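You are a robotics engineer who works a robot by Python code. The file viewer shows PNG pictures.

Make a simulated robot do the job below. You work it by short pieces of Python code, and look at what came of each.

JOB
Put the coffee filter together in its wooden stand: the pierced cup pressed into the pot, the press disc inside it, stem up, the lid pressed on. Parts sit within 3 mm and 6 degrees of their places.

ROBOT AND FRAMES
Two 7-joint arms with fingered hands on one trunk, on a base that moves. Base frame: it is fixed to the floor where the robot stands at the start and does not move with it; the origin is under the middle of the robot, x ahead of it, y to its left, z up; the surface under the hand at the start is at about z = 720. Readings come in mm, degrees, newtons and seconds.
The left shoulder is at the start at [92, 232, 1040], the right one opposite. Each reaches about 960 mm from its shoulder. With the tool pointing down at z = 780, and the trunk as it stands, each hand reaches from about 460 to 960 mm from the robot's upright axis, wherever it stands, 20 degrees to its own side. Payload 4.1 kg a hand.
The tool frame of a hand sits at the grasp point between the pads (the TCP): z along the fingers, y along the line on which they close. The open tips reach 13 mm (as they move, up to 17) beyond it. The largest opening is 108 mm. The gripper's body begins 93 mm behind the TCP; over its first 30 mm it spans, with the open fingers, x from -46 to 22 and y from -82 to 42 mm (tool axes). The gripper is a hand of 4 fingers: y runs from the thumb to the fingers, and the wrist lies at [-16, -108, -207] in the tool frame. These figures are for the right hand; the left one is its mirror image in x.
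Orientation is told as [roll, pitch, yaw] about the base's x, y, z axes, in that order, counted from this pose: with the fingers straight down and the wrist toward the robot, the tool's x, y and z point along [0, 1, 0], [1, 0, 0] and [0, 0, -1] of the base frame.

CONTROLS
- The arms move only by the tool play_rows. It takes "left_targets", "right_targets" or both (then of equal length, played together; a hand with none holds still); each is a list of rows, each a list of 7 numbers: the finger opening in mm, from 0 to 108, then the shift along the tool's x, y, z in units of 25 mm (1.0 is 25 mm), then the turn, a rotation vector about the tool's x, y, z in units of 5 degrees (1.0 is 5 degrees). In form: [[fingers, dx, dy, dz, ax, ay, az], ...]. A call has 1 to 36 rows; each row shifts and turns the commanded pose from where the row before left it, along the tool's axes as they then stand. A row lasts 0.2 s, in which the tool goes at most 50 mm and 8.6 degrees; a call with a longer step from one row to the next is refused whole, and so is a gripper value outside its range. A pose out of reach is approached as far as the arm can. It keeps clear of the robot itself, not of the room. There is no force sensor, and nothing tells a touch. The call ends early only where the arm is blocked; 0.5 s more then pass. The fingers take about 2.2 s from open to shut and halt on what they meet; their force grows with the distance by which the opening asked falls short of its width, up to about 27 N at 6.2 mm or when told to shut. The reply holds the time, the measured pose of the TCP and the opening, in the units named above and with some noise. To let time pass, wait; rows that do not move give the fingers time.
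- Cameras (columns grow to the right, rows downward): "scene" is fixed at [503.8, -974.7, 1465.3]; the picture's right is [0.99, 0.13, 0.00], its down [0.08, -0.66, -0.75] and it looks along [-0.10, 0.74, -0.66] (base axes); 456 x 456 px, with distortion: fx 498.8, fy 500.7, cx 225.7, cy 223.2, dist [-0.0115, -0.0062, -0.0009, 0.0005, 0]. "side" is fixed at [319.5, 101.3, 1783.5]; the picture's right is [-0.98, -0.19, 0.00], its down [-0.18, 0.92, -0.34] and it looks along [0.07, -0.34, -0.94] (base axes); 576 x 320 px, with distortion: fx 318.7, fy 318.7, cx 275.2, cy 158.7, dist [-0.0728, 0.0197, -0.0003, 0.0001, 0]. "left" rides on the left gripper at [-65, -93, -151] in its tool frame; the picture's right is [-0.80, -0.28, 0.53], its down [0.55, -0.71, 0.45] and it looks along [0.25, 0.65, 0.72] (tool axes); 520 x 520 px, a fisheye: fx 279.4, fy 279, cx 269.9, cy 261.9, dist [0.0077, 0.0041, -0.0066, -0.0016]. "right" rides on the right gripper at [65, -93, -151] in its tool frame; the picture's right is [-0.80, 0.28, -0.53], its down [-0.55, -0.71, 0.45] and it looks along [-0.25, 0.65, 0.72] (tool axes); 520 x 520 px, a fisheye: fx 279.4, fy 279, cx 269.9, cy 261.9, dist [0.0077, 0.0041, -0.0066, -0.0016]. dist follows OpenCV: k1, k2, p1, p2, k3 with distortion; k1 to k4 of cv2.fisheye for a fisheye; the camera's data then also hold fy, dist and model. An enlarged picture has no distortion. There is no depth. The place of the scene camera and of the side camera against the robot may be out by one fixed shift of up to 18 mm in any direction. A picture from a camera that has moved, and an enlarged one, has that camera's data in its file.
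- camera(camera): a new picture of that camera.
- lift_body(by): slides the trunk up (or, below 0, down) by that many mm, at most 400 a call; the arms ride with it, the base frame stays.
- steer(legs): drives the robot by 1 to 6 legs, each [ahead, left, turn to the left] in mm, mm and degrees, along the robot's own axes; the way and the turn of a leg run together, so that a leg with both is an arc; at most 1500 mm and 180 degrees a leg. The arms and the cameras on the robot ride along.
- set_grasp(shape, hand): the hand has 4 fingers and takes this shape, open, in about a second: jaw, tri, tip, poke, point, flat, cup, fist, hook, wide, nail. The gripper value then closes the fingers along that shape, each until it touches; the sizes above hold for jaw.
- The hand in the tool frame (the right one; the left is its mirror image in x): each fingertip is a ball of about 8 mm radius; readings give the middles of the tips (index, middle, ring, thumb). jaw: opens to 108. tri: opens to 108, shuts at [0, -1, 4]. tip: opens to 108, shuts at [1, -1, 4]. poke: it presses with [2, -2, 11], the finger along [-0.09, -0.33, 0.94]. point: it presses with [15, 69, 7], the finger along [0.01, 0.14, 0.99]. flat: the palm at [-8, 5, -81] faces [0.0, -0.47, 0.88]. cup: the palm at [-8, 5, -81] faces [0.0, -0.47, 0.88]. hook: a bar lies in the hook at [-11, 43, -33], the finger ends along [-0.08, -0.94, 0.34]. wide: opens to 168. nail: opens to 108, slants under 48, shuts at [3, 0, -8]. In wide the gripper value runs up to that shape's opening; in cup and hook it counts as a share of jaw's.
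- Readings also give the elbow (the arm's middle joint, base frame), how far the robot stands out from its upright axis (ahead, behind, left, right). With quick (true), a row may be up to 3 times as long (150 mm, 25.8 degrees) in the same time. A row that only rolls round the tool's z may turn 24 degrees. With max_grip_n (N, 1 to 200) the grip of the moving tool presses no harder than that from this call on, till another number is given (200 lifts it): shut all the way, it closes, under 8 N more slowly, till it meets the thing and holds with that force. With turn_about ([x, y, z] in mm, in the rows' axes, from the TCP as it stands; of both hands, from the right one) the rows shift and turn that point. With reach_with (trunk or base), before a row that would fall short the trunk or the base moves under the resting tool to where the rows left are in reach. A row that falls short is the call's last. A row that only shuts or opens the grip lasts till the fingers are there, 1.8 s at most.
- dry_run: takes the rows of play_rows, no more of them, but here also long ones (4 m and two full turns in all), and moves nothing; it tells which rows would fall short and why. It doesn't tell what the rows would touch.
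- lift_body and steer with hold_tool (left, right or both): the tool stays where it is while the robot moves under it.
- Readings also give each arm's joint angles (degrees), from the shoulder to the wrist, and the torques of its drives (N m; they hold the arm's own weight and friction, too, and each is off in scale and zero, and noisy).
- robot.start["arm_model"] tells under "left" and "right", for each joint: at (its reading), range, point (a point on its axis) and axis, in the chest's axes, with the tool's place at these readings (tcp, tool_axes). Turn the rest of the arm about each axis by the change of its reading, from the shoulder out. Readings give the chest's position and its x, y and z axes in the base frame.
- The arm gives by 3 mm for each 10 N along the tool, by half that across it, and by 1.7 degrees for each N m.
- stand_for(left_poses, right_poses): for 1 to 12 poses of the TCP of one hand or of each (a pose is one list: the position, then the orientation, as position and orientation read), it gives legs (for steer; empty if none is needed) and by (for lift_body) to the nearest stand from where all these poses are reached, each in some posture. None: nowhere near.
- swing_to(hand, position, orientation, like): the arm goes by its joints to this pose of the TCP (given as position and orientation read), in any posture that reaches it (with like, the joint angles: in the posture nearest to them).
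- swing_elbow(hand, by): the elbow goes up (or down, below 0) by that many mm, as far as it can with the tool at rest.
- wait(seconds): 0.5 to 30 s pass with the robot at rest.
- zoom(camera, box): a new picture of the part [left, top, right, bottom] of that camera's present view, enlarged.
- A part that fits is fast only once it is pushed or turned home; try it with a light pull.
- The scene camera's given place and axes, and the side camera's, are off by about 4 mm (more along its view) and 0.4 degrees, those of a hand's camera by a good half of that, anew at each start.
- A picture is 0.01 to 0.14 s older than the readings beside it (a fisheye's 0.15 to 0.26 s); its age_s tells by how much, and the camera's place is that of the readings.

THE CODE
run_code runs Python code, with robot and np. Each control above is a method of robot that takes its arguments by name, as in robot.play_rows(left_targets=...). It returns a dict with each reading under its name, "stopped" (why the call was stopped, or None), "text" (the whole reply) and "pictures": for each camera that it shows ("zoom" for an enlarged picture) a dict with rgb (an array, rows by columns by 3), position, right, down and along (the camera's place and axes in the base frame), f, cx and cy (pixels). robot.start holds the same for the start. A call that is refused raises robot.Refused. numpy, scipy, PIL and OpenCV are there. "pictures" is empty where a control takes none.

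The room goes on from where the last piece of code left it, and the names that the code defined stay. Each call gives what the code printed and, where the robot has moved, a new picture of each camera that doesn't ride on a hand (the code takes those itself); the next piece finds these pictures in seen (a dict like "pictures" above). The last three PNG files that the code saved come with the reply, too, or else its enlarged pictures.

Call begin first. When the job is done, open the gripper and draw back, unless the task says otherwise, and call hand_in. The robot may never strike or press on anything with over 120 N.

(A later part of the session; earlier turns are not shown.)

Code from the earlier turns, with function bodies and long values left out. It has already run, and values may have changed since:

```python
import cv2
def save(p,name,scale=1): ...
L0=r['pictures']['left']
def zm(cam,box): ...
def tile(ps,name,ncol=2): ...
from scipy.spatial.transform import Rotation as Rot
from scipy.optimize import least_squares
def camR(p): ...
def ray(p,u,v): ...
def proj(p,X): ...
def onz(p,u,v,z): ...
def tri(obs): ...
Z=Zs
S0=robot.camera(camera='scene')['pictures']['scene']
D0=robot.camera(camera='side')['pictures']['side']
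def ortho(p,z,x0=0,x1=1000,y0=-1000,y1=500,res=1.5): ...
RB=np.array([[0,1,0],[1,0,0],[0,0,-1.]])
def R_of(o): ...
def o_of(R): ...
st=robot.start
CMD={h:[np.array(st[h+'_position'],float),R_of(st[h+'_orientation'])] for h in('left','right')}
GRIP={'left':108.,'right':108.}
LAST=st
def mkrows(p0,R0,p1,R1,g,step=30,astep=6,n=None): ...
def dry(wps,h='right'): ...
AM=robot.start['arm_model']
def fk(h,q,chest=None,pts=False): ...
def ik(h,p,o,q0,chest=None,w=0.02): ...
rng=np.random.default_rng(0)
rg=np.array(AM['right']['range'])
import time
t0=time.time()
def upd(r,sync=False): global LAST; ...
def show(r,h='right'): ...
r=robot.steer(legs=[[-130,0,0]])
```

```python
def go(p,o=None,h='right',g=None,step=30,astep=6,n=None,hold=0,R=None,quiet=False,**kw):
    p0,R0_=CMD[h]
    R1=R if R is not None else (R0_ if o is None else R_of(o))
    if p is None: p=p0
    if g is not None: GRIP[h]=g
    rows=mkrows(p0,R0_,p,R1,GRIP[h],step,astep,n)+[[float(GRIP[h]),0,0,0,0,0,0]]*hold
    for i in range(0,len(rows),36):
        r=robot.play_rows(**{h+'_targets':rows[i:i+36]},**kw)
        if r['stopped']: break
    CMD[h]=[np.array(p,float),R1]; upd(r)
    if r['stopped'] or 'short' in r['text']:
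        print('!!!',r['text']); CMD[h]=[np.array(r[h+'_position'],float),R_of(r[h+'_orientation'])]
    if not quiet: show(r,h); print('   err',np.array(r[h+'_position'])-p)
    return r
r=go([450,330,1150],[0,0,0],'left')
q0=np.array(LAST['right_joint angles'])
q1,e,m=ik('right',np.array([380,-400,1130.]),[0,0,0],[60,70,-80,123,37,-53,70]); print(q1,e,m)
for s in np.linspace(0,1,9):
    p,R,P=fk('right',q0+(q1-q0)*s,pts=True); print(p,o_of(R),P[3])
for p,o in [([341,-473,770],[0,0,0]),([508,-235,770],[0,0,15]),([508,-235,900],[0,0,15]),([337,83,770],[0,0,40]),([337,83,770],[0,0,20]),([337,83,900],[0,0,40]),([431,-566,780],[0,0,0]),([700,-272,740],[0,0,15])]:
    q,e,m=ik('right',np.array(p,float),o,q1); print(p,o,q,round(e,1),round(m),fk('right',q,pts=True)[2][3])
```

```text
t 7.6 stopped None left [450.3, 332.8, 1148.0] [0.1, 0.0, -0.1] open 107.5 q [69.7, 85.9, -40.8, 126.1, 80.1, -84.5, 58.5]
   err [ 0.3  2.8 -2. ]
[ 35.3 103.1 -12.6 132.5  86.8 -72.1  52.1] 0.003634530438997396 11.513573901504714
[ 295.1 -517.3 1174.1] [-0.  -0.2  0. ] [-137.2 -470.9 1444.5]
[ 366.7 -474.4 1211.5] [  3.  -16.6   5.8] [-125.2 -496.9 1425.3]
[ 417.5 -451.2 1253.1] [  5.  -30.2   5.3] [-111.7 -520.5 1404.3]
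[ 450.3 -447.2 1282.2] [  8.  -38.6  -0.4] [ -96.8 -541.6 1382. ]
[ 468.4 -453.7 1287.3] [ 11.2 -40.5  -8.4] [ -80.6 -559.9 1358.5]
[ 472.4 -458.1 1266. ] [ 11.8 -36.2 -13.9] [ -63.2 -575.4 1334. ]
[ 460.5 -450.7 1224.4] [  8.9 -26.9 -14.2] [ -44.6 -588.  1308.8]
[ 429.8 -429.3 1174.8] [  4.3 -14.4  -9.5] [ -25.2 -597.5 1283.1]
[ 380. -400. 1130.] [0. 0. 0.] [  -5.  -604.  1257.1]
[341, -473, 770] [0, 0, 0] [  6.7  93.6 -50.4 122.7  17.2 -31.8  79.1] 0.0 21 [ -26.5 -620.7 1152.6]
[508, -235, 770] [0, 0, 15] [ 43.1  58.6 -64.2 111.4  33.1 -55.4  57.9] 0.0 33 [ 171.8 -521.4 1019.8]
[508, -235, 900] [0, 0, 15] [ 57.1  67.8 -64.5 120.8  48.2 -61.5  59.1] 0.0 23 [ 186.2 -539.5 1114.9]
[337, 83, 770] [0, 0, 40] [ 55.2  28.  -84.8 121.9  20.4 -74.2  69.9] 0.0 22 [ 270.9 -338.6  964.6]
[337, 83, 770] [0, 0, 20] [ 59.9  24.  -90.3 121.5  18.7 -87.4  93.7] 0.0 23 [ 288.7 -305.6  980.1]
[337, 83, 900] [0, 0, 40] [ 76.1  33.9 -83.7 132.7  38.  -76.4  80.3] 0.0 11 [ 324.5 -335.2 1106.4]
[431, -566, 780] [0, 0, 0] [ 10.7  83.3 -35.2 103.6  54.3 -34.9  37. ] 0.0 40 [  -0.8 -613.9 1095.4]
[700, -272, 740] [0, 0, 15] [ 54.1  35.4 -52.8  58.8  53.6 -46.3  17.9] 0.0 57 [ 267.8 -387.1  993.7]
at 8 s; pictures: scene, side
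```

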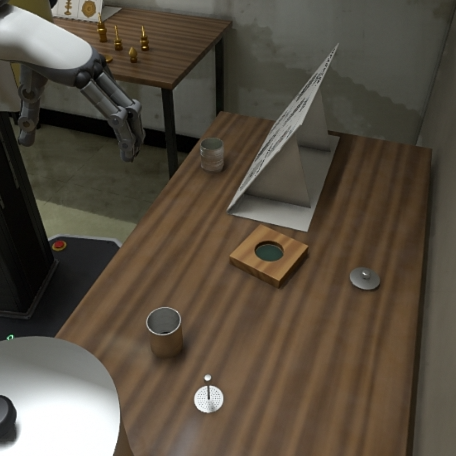

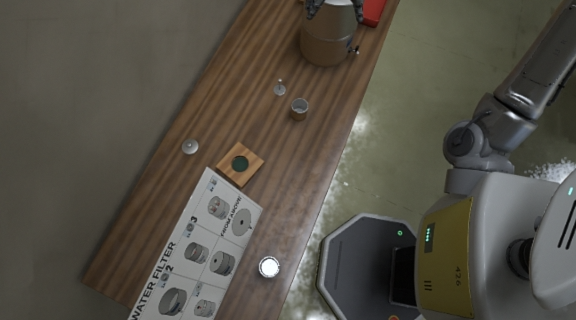

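```python
q1,e,m=ik('right',np.array([420,-380,1110.]),[0,0,0],[50,85,-45,128,60,-60,55]); print(q1,e,m)
r=robot.swing_to(hand='right',position=[420,-380,1110],orientation=[0,0,0],like=[float(x) for x in q1]); upd(r); show(r)
CMD['right']=[np.array([420,-380,1110.]),R_of([0,0,0])]
dry([([341,-473,900],[0,0,0]),([341,-473,770],[0,0,0]),([341,-473,900],[0,0,0]),([508,-235,900],[0,0,15]),([508,-235,770],[0,0,15]),([508,-235,900],[0,0,15]),([340,-200,900],[0,0,40]),([337,83,900],[0,0,40]),([337,83,770],[0,0,40])])
Z['s_cup']=zm('scene',[175,115,251,191]); Z['s_stand']=zm('scene',[220,210,316,306]); Z['d_lid']=zm('side',[140,120,236,174]); Z['d_stand']=zm('side',[192,137,288,191])
save(Z['s_cup'],'a.png',2); save(Z['s_stand'],'b.png',2)
R1=robot.camera(camera='right')['pictures']['right']; save(R1,'c.png',2)
```

```text
[ 60.8  97.7 -42.4 130.6  80.3 -71.4  55.6] 0.0033234936284998458 13.385587326496335
t 10.9 stopped None right [421.0, -380.1, 1110.6] [0.1, 0.1, -0.2] open 107.8 q [58.9, 97.4, -39.3, 131.0, 80.4, -72.6, 55.8]
every row is in reach
right fingertips at the last pose, as now bent (base frame): [[378.0, 129.0, 766.0], [391.0, 115.0, 766.0], [402.0, 101.0, 770.0], [295.0, 38.0, 768.0]]
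at 11 s; pictures: scene, side, a.png, b.png, c.png
```

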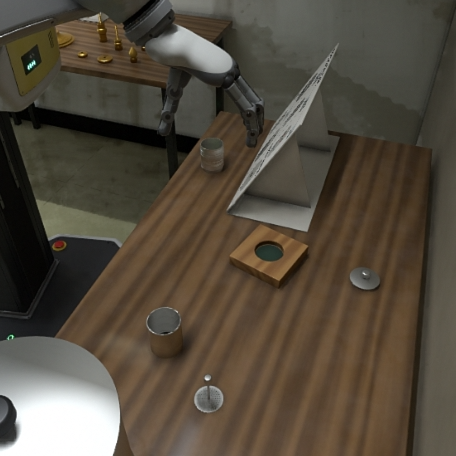

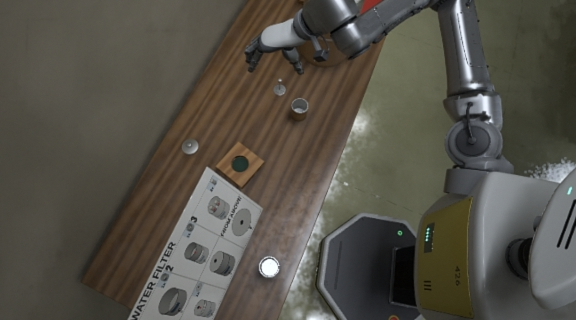

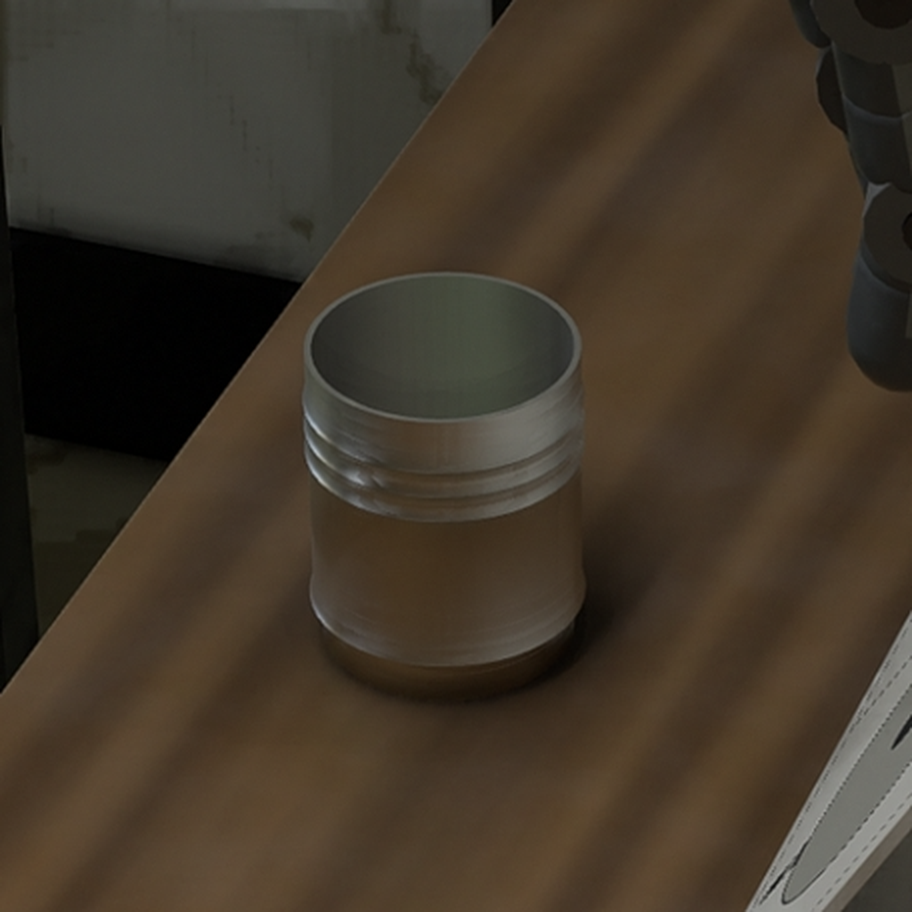

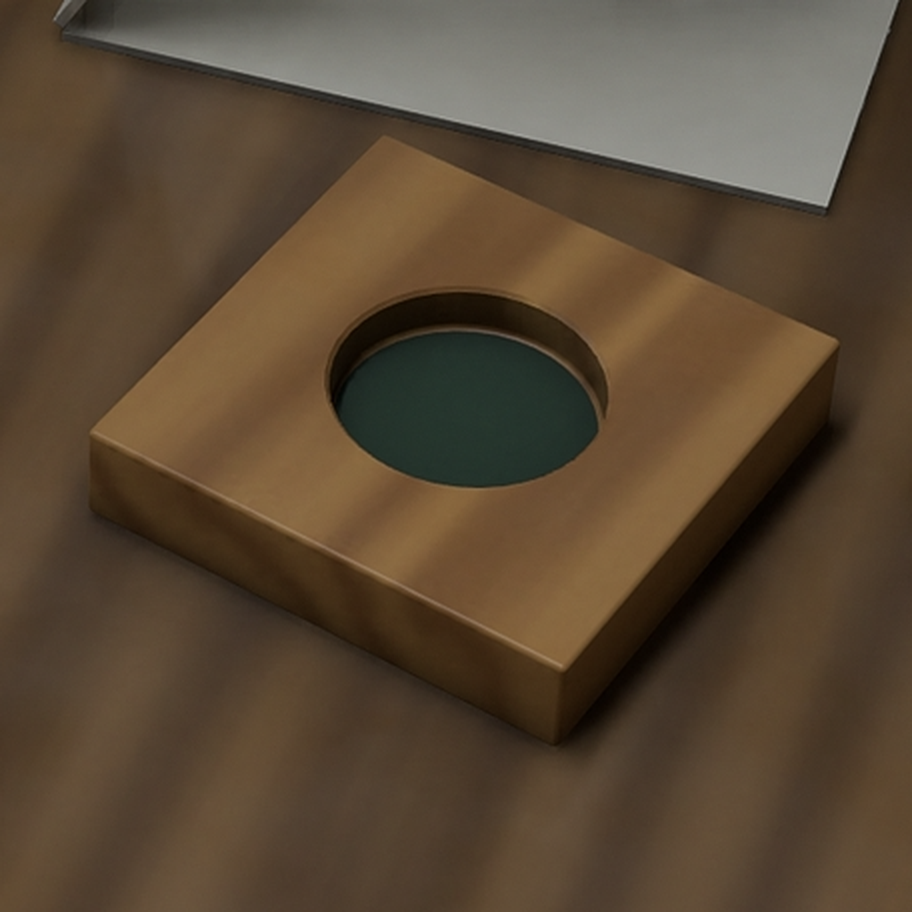

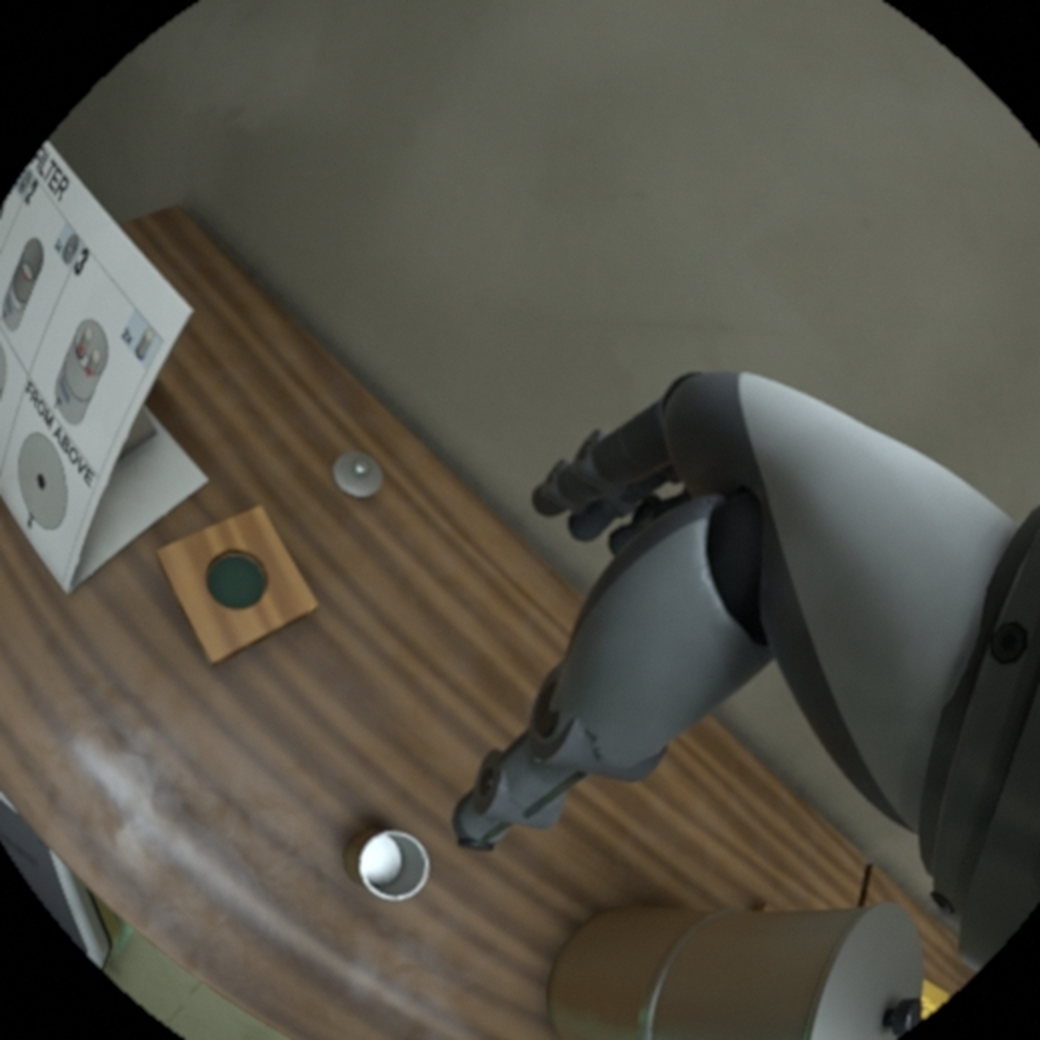

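```python
MOUNT={'right':(np.array([65,-93,-151.]),None),'left':(np.array([-65,-93,-151.]),None)}
def look(cam,X,rad=45,full=None):
    if full is None: full=robot.camera(camera=cam)['pictures'][cam]
    X=np.array(X,float); H,W=full['rgb'].shape[:2]
    c=proj(full,X)[0]
    o=np.array(full['position']); d=(X-o)/np.linalg.norm(X-o)
    a=np.cross(d,[0.3,0.9,0.1]); a/=np.linalg.norm(a); b=np.cross(d,a)
    uv=proj(full,[X+rad*(a*np.cos(t)+b*np.sin(t)) for t in np.linspace(0,6.28,12)])
    hh=max(np.abs(uv-c).max(),H/12); hw=hh*W/H
    box=[c[0]-hw,c[1]-hh,c[0]+hw,c[1]+hh]
    if box[0]<-hw*0.5 or box[1]<-hh*0.5 or box[2]>W+hw*.5 or box[3]>H+hh*.5: return None
    box=[int(max(0,box[0])),int(max(0,box[1])),int(min(W,box[2])),int(min(H,box[3]))]
    r=robot.zoom(camera=cam,box=box); p=dict(r['pictures']['zoom']); p['cam']=cam
    if cam in('left','right') and cam+'_position' in r:
        p['tcp']=(np.array(r[cam+'_position']),R_of(r[cam+'_orientation']))
    return p
OBJ={'pot':np.array([341,-473,785.]),'disc':np.array([431,-566,735.]),'lid':np.array([700,-272,728.]),'stand':np.array([508,-235,742.]),'cup':np.array([337,83,780.])}
VIEWS=[]
def survey(names):
    full=robot.camera(camera='right')['pictures']['right']; out=[]
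    for n in names:
        p=look('right',OBJ[n],50,full)
        if p is not None: p['obj']=n; VIEWS.append(p); out.append(p)
    return out
ims=[]
go([400,-500,900],[0,0,0],hold=2); ims+=survey(['pot','disc','stand'])
go([341,-473,860],[0,0,0],hold=2); ims+=survey(['pot','disc'])
go([330,-440,860],[0,0,-45],hold=2); ims+=survey(['pot','disc'])
go([380,-440,880],[0,0,35],hold=2); ims+=survey(['pot','stand'])
tile(ims,'a.png',3); print(ims[0].keys())
```

```text
t 13.4 stopped None right [400.0, -501.8, 900.6] [0.1, 0.1, -0.2] open 107.8 q [28.3, 104.6, -53.5, 124.5, 52.3, -33.7, 58.4]
   err [ 0.  -1.8  0.6]
t 14.5 stopped None right [340.2, -473.6, 861.3] [0.1, 0.0, -0.2] open 107.8 q [17.2, 108.4, -55.8, 131.2, 26.8, -28.9, 80.5]
   err [-0.8 -0.6  1.3]
t 16.6 stopped None right [329.4, -439.3, 860.8] [0.0, 0.0, -44.9] open 107.8 q [27.0, 93.0, -55.8, 142.8, 32.4, -82.8, 116.3]
   err [-0.6  0.7  0.8]
t 19.9 stopped None right [381.1, -438.4, 879.4] [0.1, -0.2, 34.7] open 107.8 q [38.1, 102.5, -59.4, 125.2, 87.2, -27.2, 2.2]
   err [ 1.1  1.6 -0.6]
dict_keys(['position', 'right', 'down', 'along', 'f', 'cx', 'cy', 'age_s', 'rgb', 'cam', 'obj'])
at 20 s; pictures: scene, side, a.png
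```

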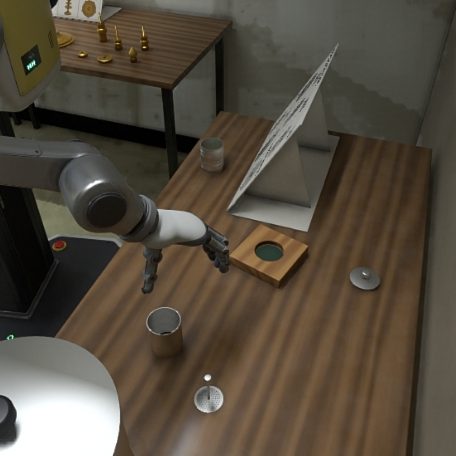

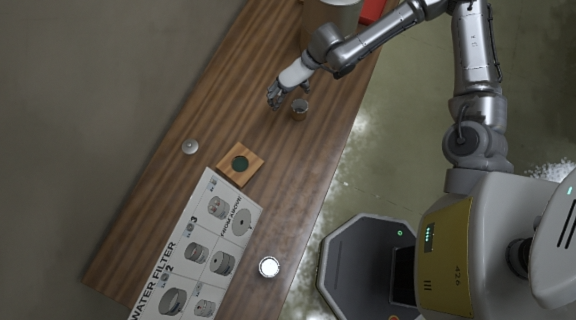

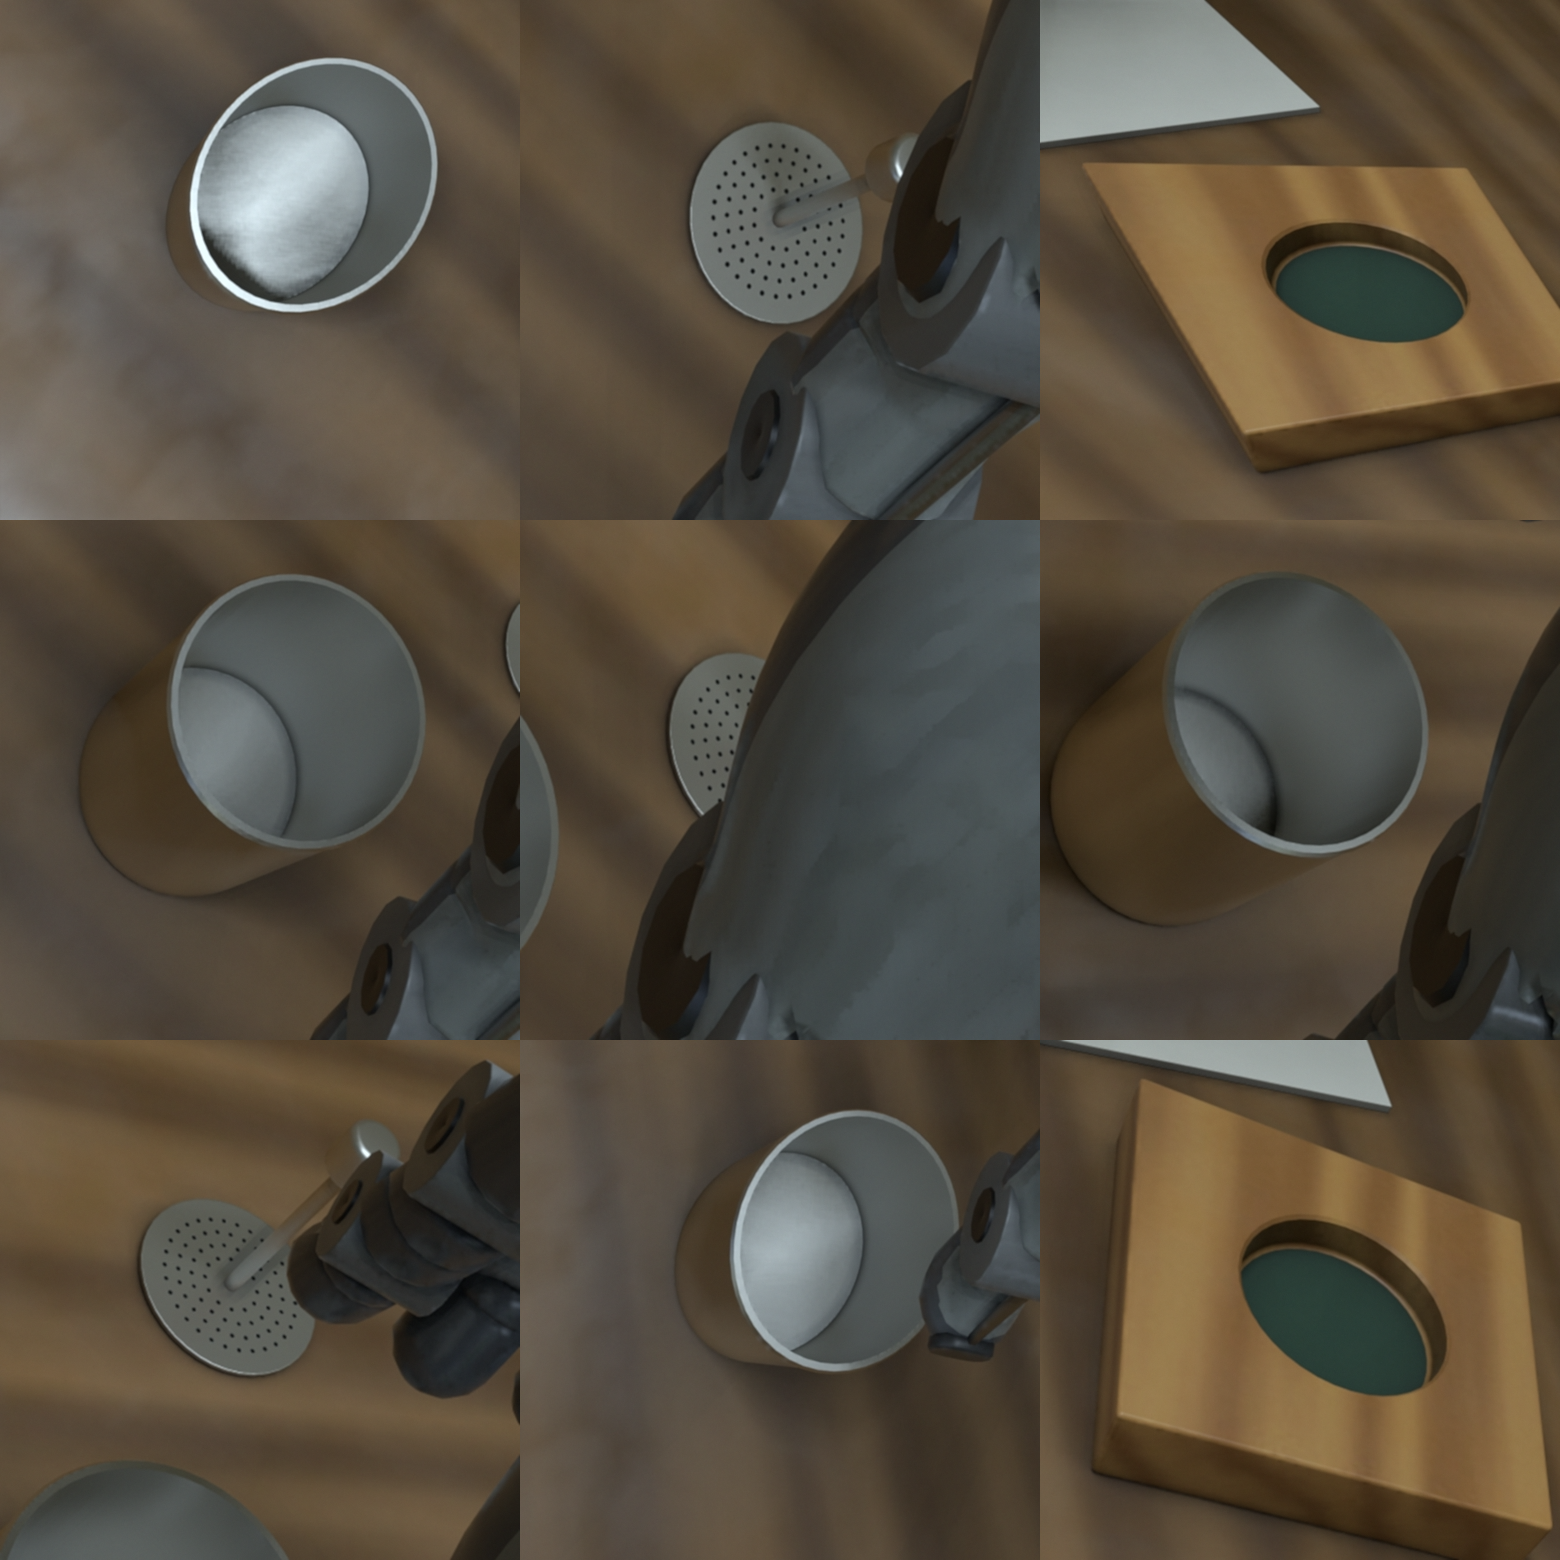

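```python
ims=[]
go([480,-560,880],[0,0,0],hold=2); ims+=survey(['disc'])
go([440,-620,870],[0,0,0],hold=2); ims+=survey(['disc','pot'])
go([520,-300,880],[0,0,0],hold=2); ims+=survey(['stand','lid'])
go([508,-240,850],[0,0,15],hold=2); ims+=survey(['stand'])
go([540,-260,850],[0,0,50],hold=2); ims+=survey(['stand'])
go([640,-330,850],[0,0,20],hold=2); ims+=survey(['lid'])
go([690,-290,830],[0,0,15],hold=2); ims+=survey(['lid'])
tile(ims,'a.png',3)
```

```text
t 21.8 stopped None right [478.5, -561.9, 880.2] [-0.2, 0.2, -0.2] open 107.8 q [40.2, 93.3, -59.0, 104.4, 68.6, -35.9, 36.7]
   err [-1.5 -1.9  0.2]
t 23.4 stopped None right [438.7, -620.9, 868.1] [-0.2, 0.2, -0.1] open 107.8 q [35.6, 98.7, -60.1, 101.8, 78.3, -27.8, 26.0]
   err [-1.3 -0.9 -1.9]
t 26.9 stopped None right [520.1, -299.0, 877.9] [-0.2, 0.2, -0.1] open 107.8 q [50.9, 69.2, -60.3, 118.3, 43.2, -66.4, 67.9]
   err [ 0.1  1.  -2.1]
t 28.2 stopped None right [507.4, -238.7, 848.3] [-0.3, 0.1, 15.2] open 107.8 q [51.0, 65.0, -63.9, 119.0, 41.9, -60.0, 58.8]
   err [-0.6  1.3 -1.7]
t 30.1 stopped None right [541.1, -260.2, 850.2] [0.0, 0.2, 49.9] open 107.8 q [60.2, 67.2, -68.3, 103.8, 83.2, -42.4, -1.4]
   err [ 1.1 -0.2  0.2]
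t 31.8 stopped None right [642.4, -329.5, 851.0] [0.1, -0.2, 20.0] open 107.8 q [61.4, 60.7, -67.6, 86.1, 68.2, -44.6, 24.5]
   err [2.4 0.5 1. ]
t 33.2 stopped None right [691.6, -289.0, 829.2] [-0.3, -0.1, 14.9] open 107.8 q [64.7, 50.0, -70.2, 73.8, 63.9, -44.9, 30.0]
   err [ 1.6  1.  -0.8]
at 33 s; pictures: scene, side, a.png
```

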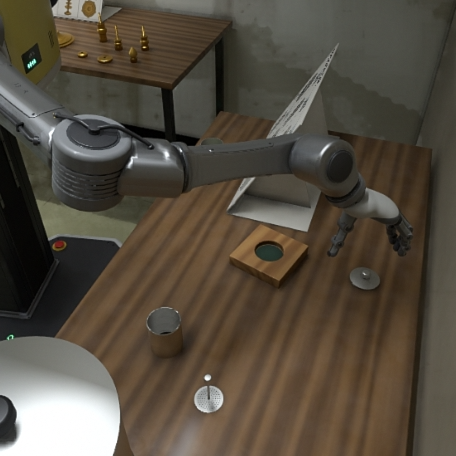

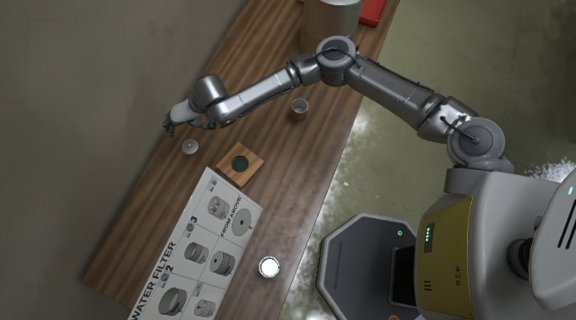

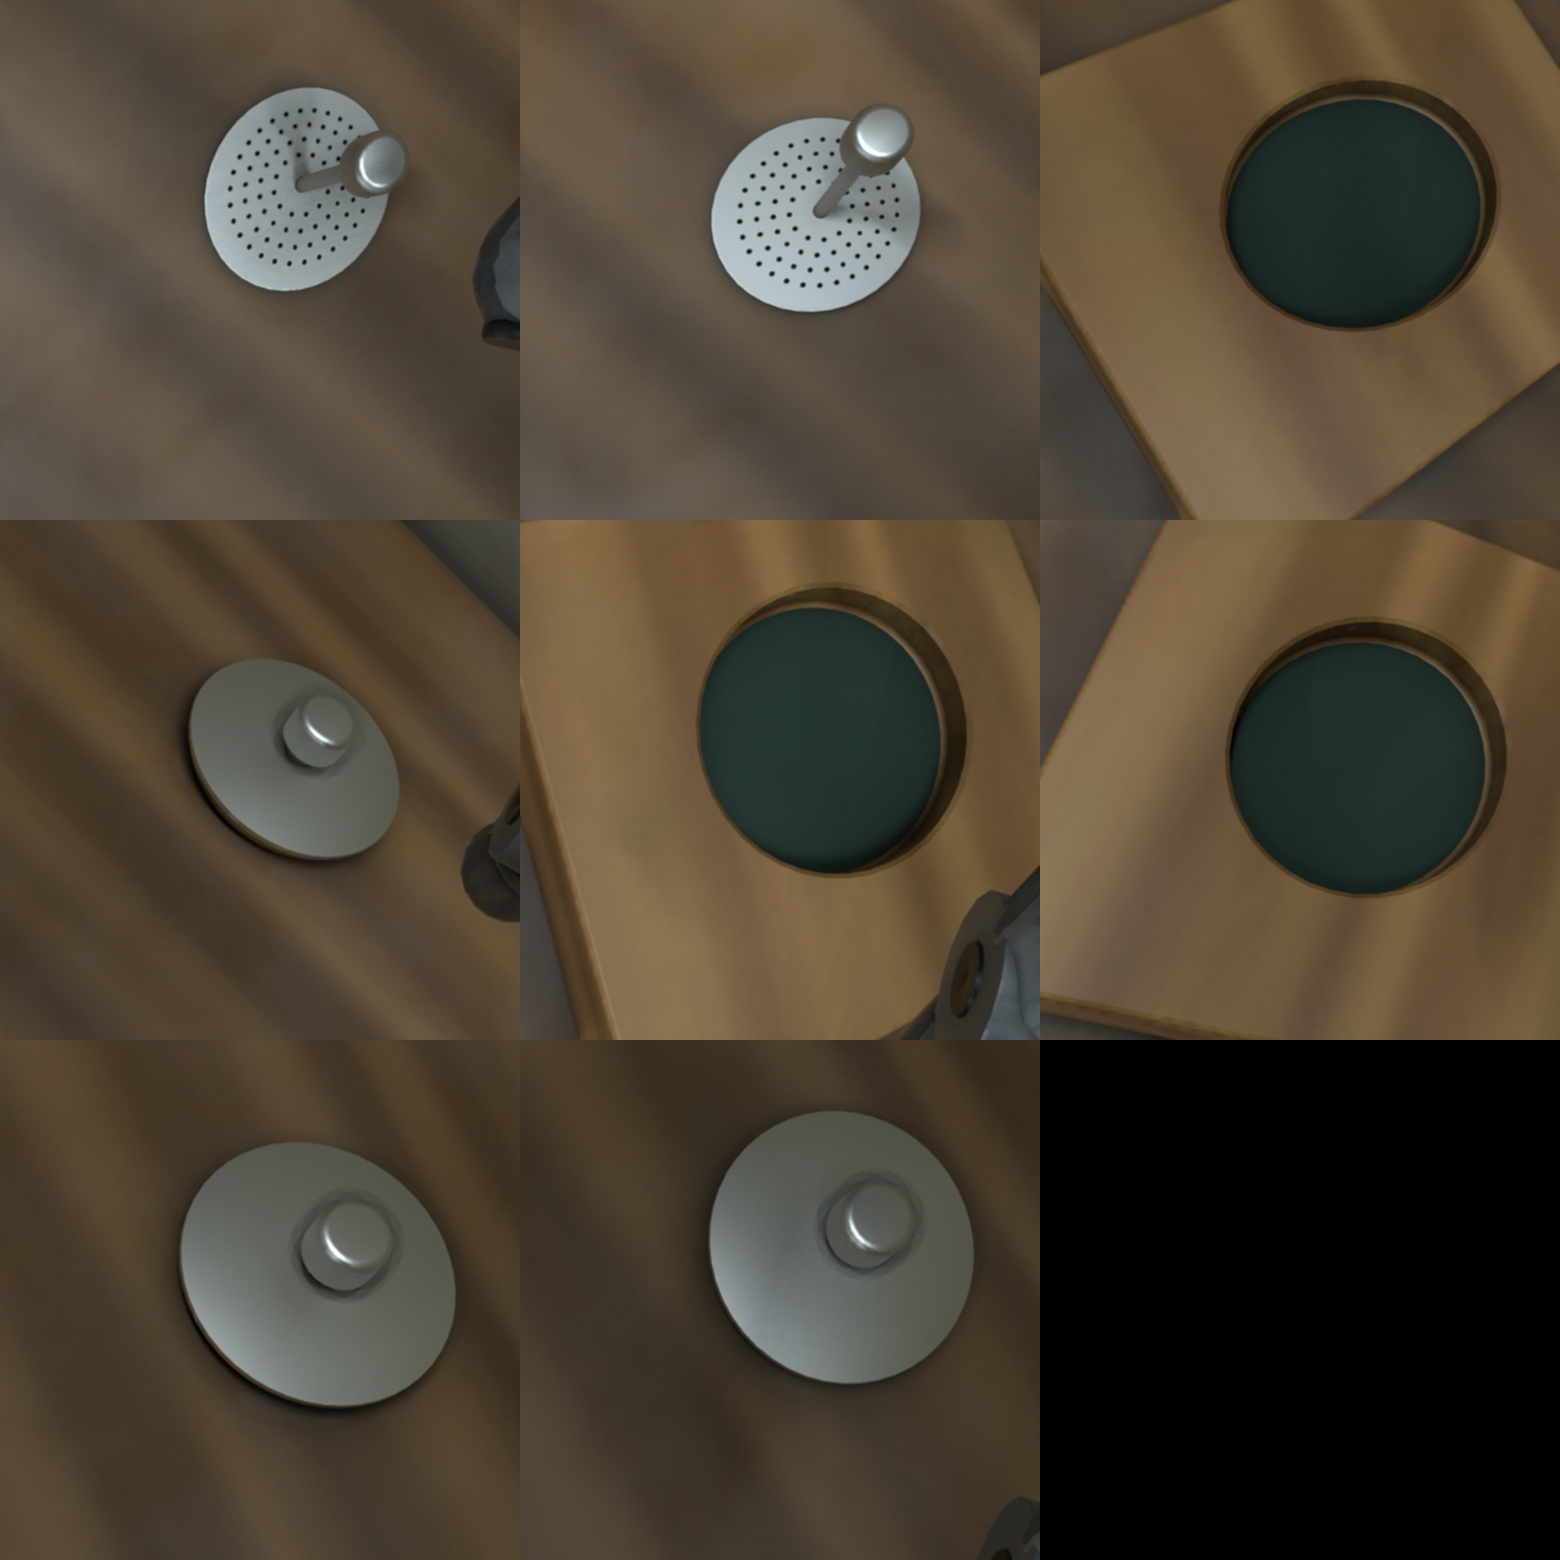

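```python
from scipy.ndimage import map_coordinates, gaussian_filter
def circ(c,r,n=(0,0,1),N=120):
    n=np.array(n,float); n/=np.linalg.norm(n); a=np.cross([0,1,0],n); a/=np.linalg.norm(a); b=np.cross(n,a)
    t=np.linspace(0,2*np.pi,N,endpoint=False)
    return np.array(c,float)+r*(np.outer(np.cos(t),a)+np.outer(np.sin(t),b))
def feat(p,kind):
    im=np.asarray(p['rgb']).astype(float)
    if kind=='metal': F=(im[...,2]*1.0-0.55*im[...,0])   # high on grey metal
    elif kind=='lum': F=im.mean(2)
    elif kind=='dark': F=-im.mean(2)
    elif kind=='green': F=-im[...,0]
    return gaussian_filter(F,0.8)
def normals(uv):
    t=np.roll(uv,-1,0)-np.roll(uv,1,0); n=np.stack([t[:,1],-t[:,0]],1); n/=np.linalg.norm(n,axis=1)[:,None]
    if np.mean(np.sum(n*(uv-uv.mean(0)),1))<0: n=-n
    return n
def samp(F,P): return map_coordinates(F,[P[...,1],P[...,0]],order=1,mode='nearest')
def coarse(F,uv,rng_=40,scales=(0.94,0.96,0.98,1,1.02,1.04,1.06),cap=12):
    n=normals(uv); c=uv.mean(0); best=(-1e9,)
    g=np.arange(-rng_,rng_+1,2.); sh=np.stack(np.meshgrid(g,g),-1).reshape(-1,1,2)
    for s in scales:
        P=(c+(uv-c)*s)[None]+sh
        sc=np.clip(samp(F,P-2*n)-samp(F,P+2*n),-cap,cap).mean(1); i=sc.argmax()
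        if sc[i]>best[0]: best=(sc[i],P[i])
    return best[1]
def edges(F,uv,w=5,thr=1.5):
    n=normals(uv); s=np.arange(-w,w+.01,0.25)
    P=uv[:,None]+s[None,:,None]*n[:,None]
    G=samp(F,P-0.75*n[:,None])-samp(F,P+0.75*n[:,None])
    i=G.argmax(1); ok=(G.max(1)>thr)&(i>0)&(i<len(s)-1)
    return P[np.arange(len(uv)),i][ok]
def robust_ell(E,tol=0.8,it=200):
    best=None; rg_=np.random.default_rng(0); m=E.mean(0); sc=E.std(); x,y=((E-m)/sc).T
    A=np.stack([x*x,x*y,y*y,x,y,np.ones_like(x)],1)
    def dist(c): return np.abs(A@c)/np.hypot(2*c[0]*x+c[1]*y+c[3],c[1]*x+2*c[2]*y+c[4])*sc
    for _ in range(it):
        c=np.linalg.svd(A[rg_.choice(len(E),6,replace=False)])[2][-1]; ok=dist(c)<tol
        if best is None or ok.sum()>best.sum(): best=ok
    for _ in range(2):
        c=np.linalg.svd(A[best],full_matrices=False)[2][-1]; best=dist(c)<tol
    return E[best]
def findcirc(p,c,r,kind='metal',n=(0,0,1),rng_=40,w=5,scales=(0.94,0.96,0.98,1,1.02,1.04,1.06)):
    F=feat(p,kind); uv=proj(p,circ(c,r,n))
    if rng_: uv=coarse(F,uv,rng_,scales)
    return robust_ell(edges(F,uv,w))
def draw(p,Es=(),curves=(),s=1):
    im=np.ascontiguousarray(np.asarray(p['rgb']).astype(np.uint8))
    im=cv2.resize(im,None,fx=s,fy=s,interpolation=cv2.INTER_CUBIC) if s!=1 else im.copy()
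    cols=[(255,0,0),(0,255,0),(0,160,255),(255,255,0),(255,0,255),(0,255,255)]
    for k,E in enumerate(list(Es)+[proj(p,c) for c in curves]):
        for u,v in E: cv2.circle(im,(int(((u+.5)*s-.5)*16),int(((v+.5)*s-.5)*16)),14,cols[k%6],-1,cv2.LINE_AA,4)
    return im
G0={'pot':([341,-467,792],28.7,'metal'),'disc':([431,-559,725],23.5,'metal'),'lid':([700,-265,728],29,'metal'),'stand':([508,-228,737],28.5,'green')}
for k,cam,n in [('s_pot','scene','pot'),('s_disc','scene','disc'),('s_lid','scene','lid'),('s_stand','scene','stand'),('d_pot','side','pot'),('d_pot','side','disc'),('d_lid','side','lid'),('d_stand','side','stand')]:
    p=dict(Z[k]); p['cam']=cam; p['obj']=n; VIEWS.append(p)
ims=[]
for i,p in enumerate(VIEWS):
    c,r_,kind=G0[p['obj']]
    p['E']=findcirc(p,c,r_,kind,rng_=56 if p['cam']=='scene' else 40)
    im=draw(p,[p['E']]); cv2.putText(im,str(i),(5,30),0,1,(255,255,255),2); ims.append(im[:520,:520])
tile(ims[:12],'a.png',4); tile(ims[12:],'b.png',4)
```

```text
at 33 s; pictures: none, as the robot has not moved
```

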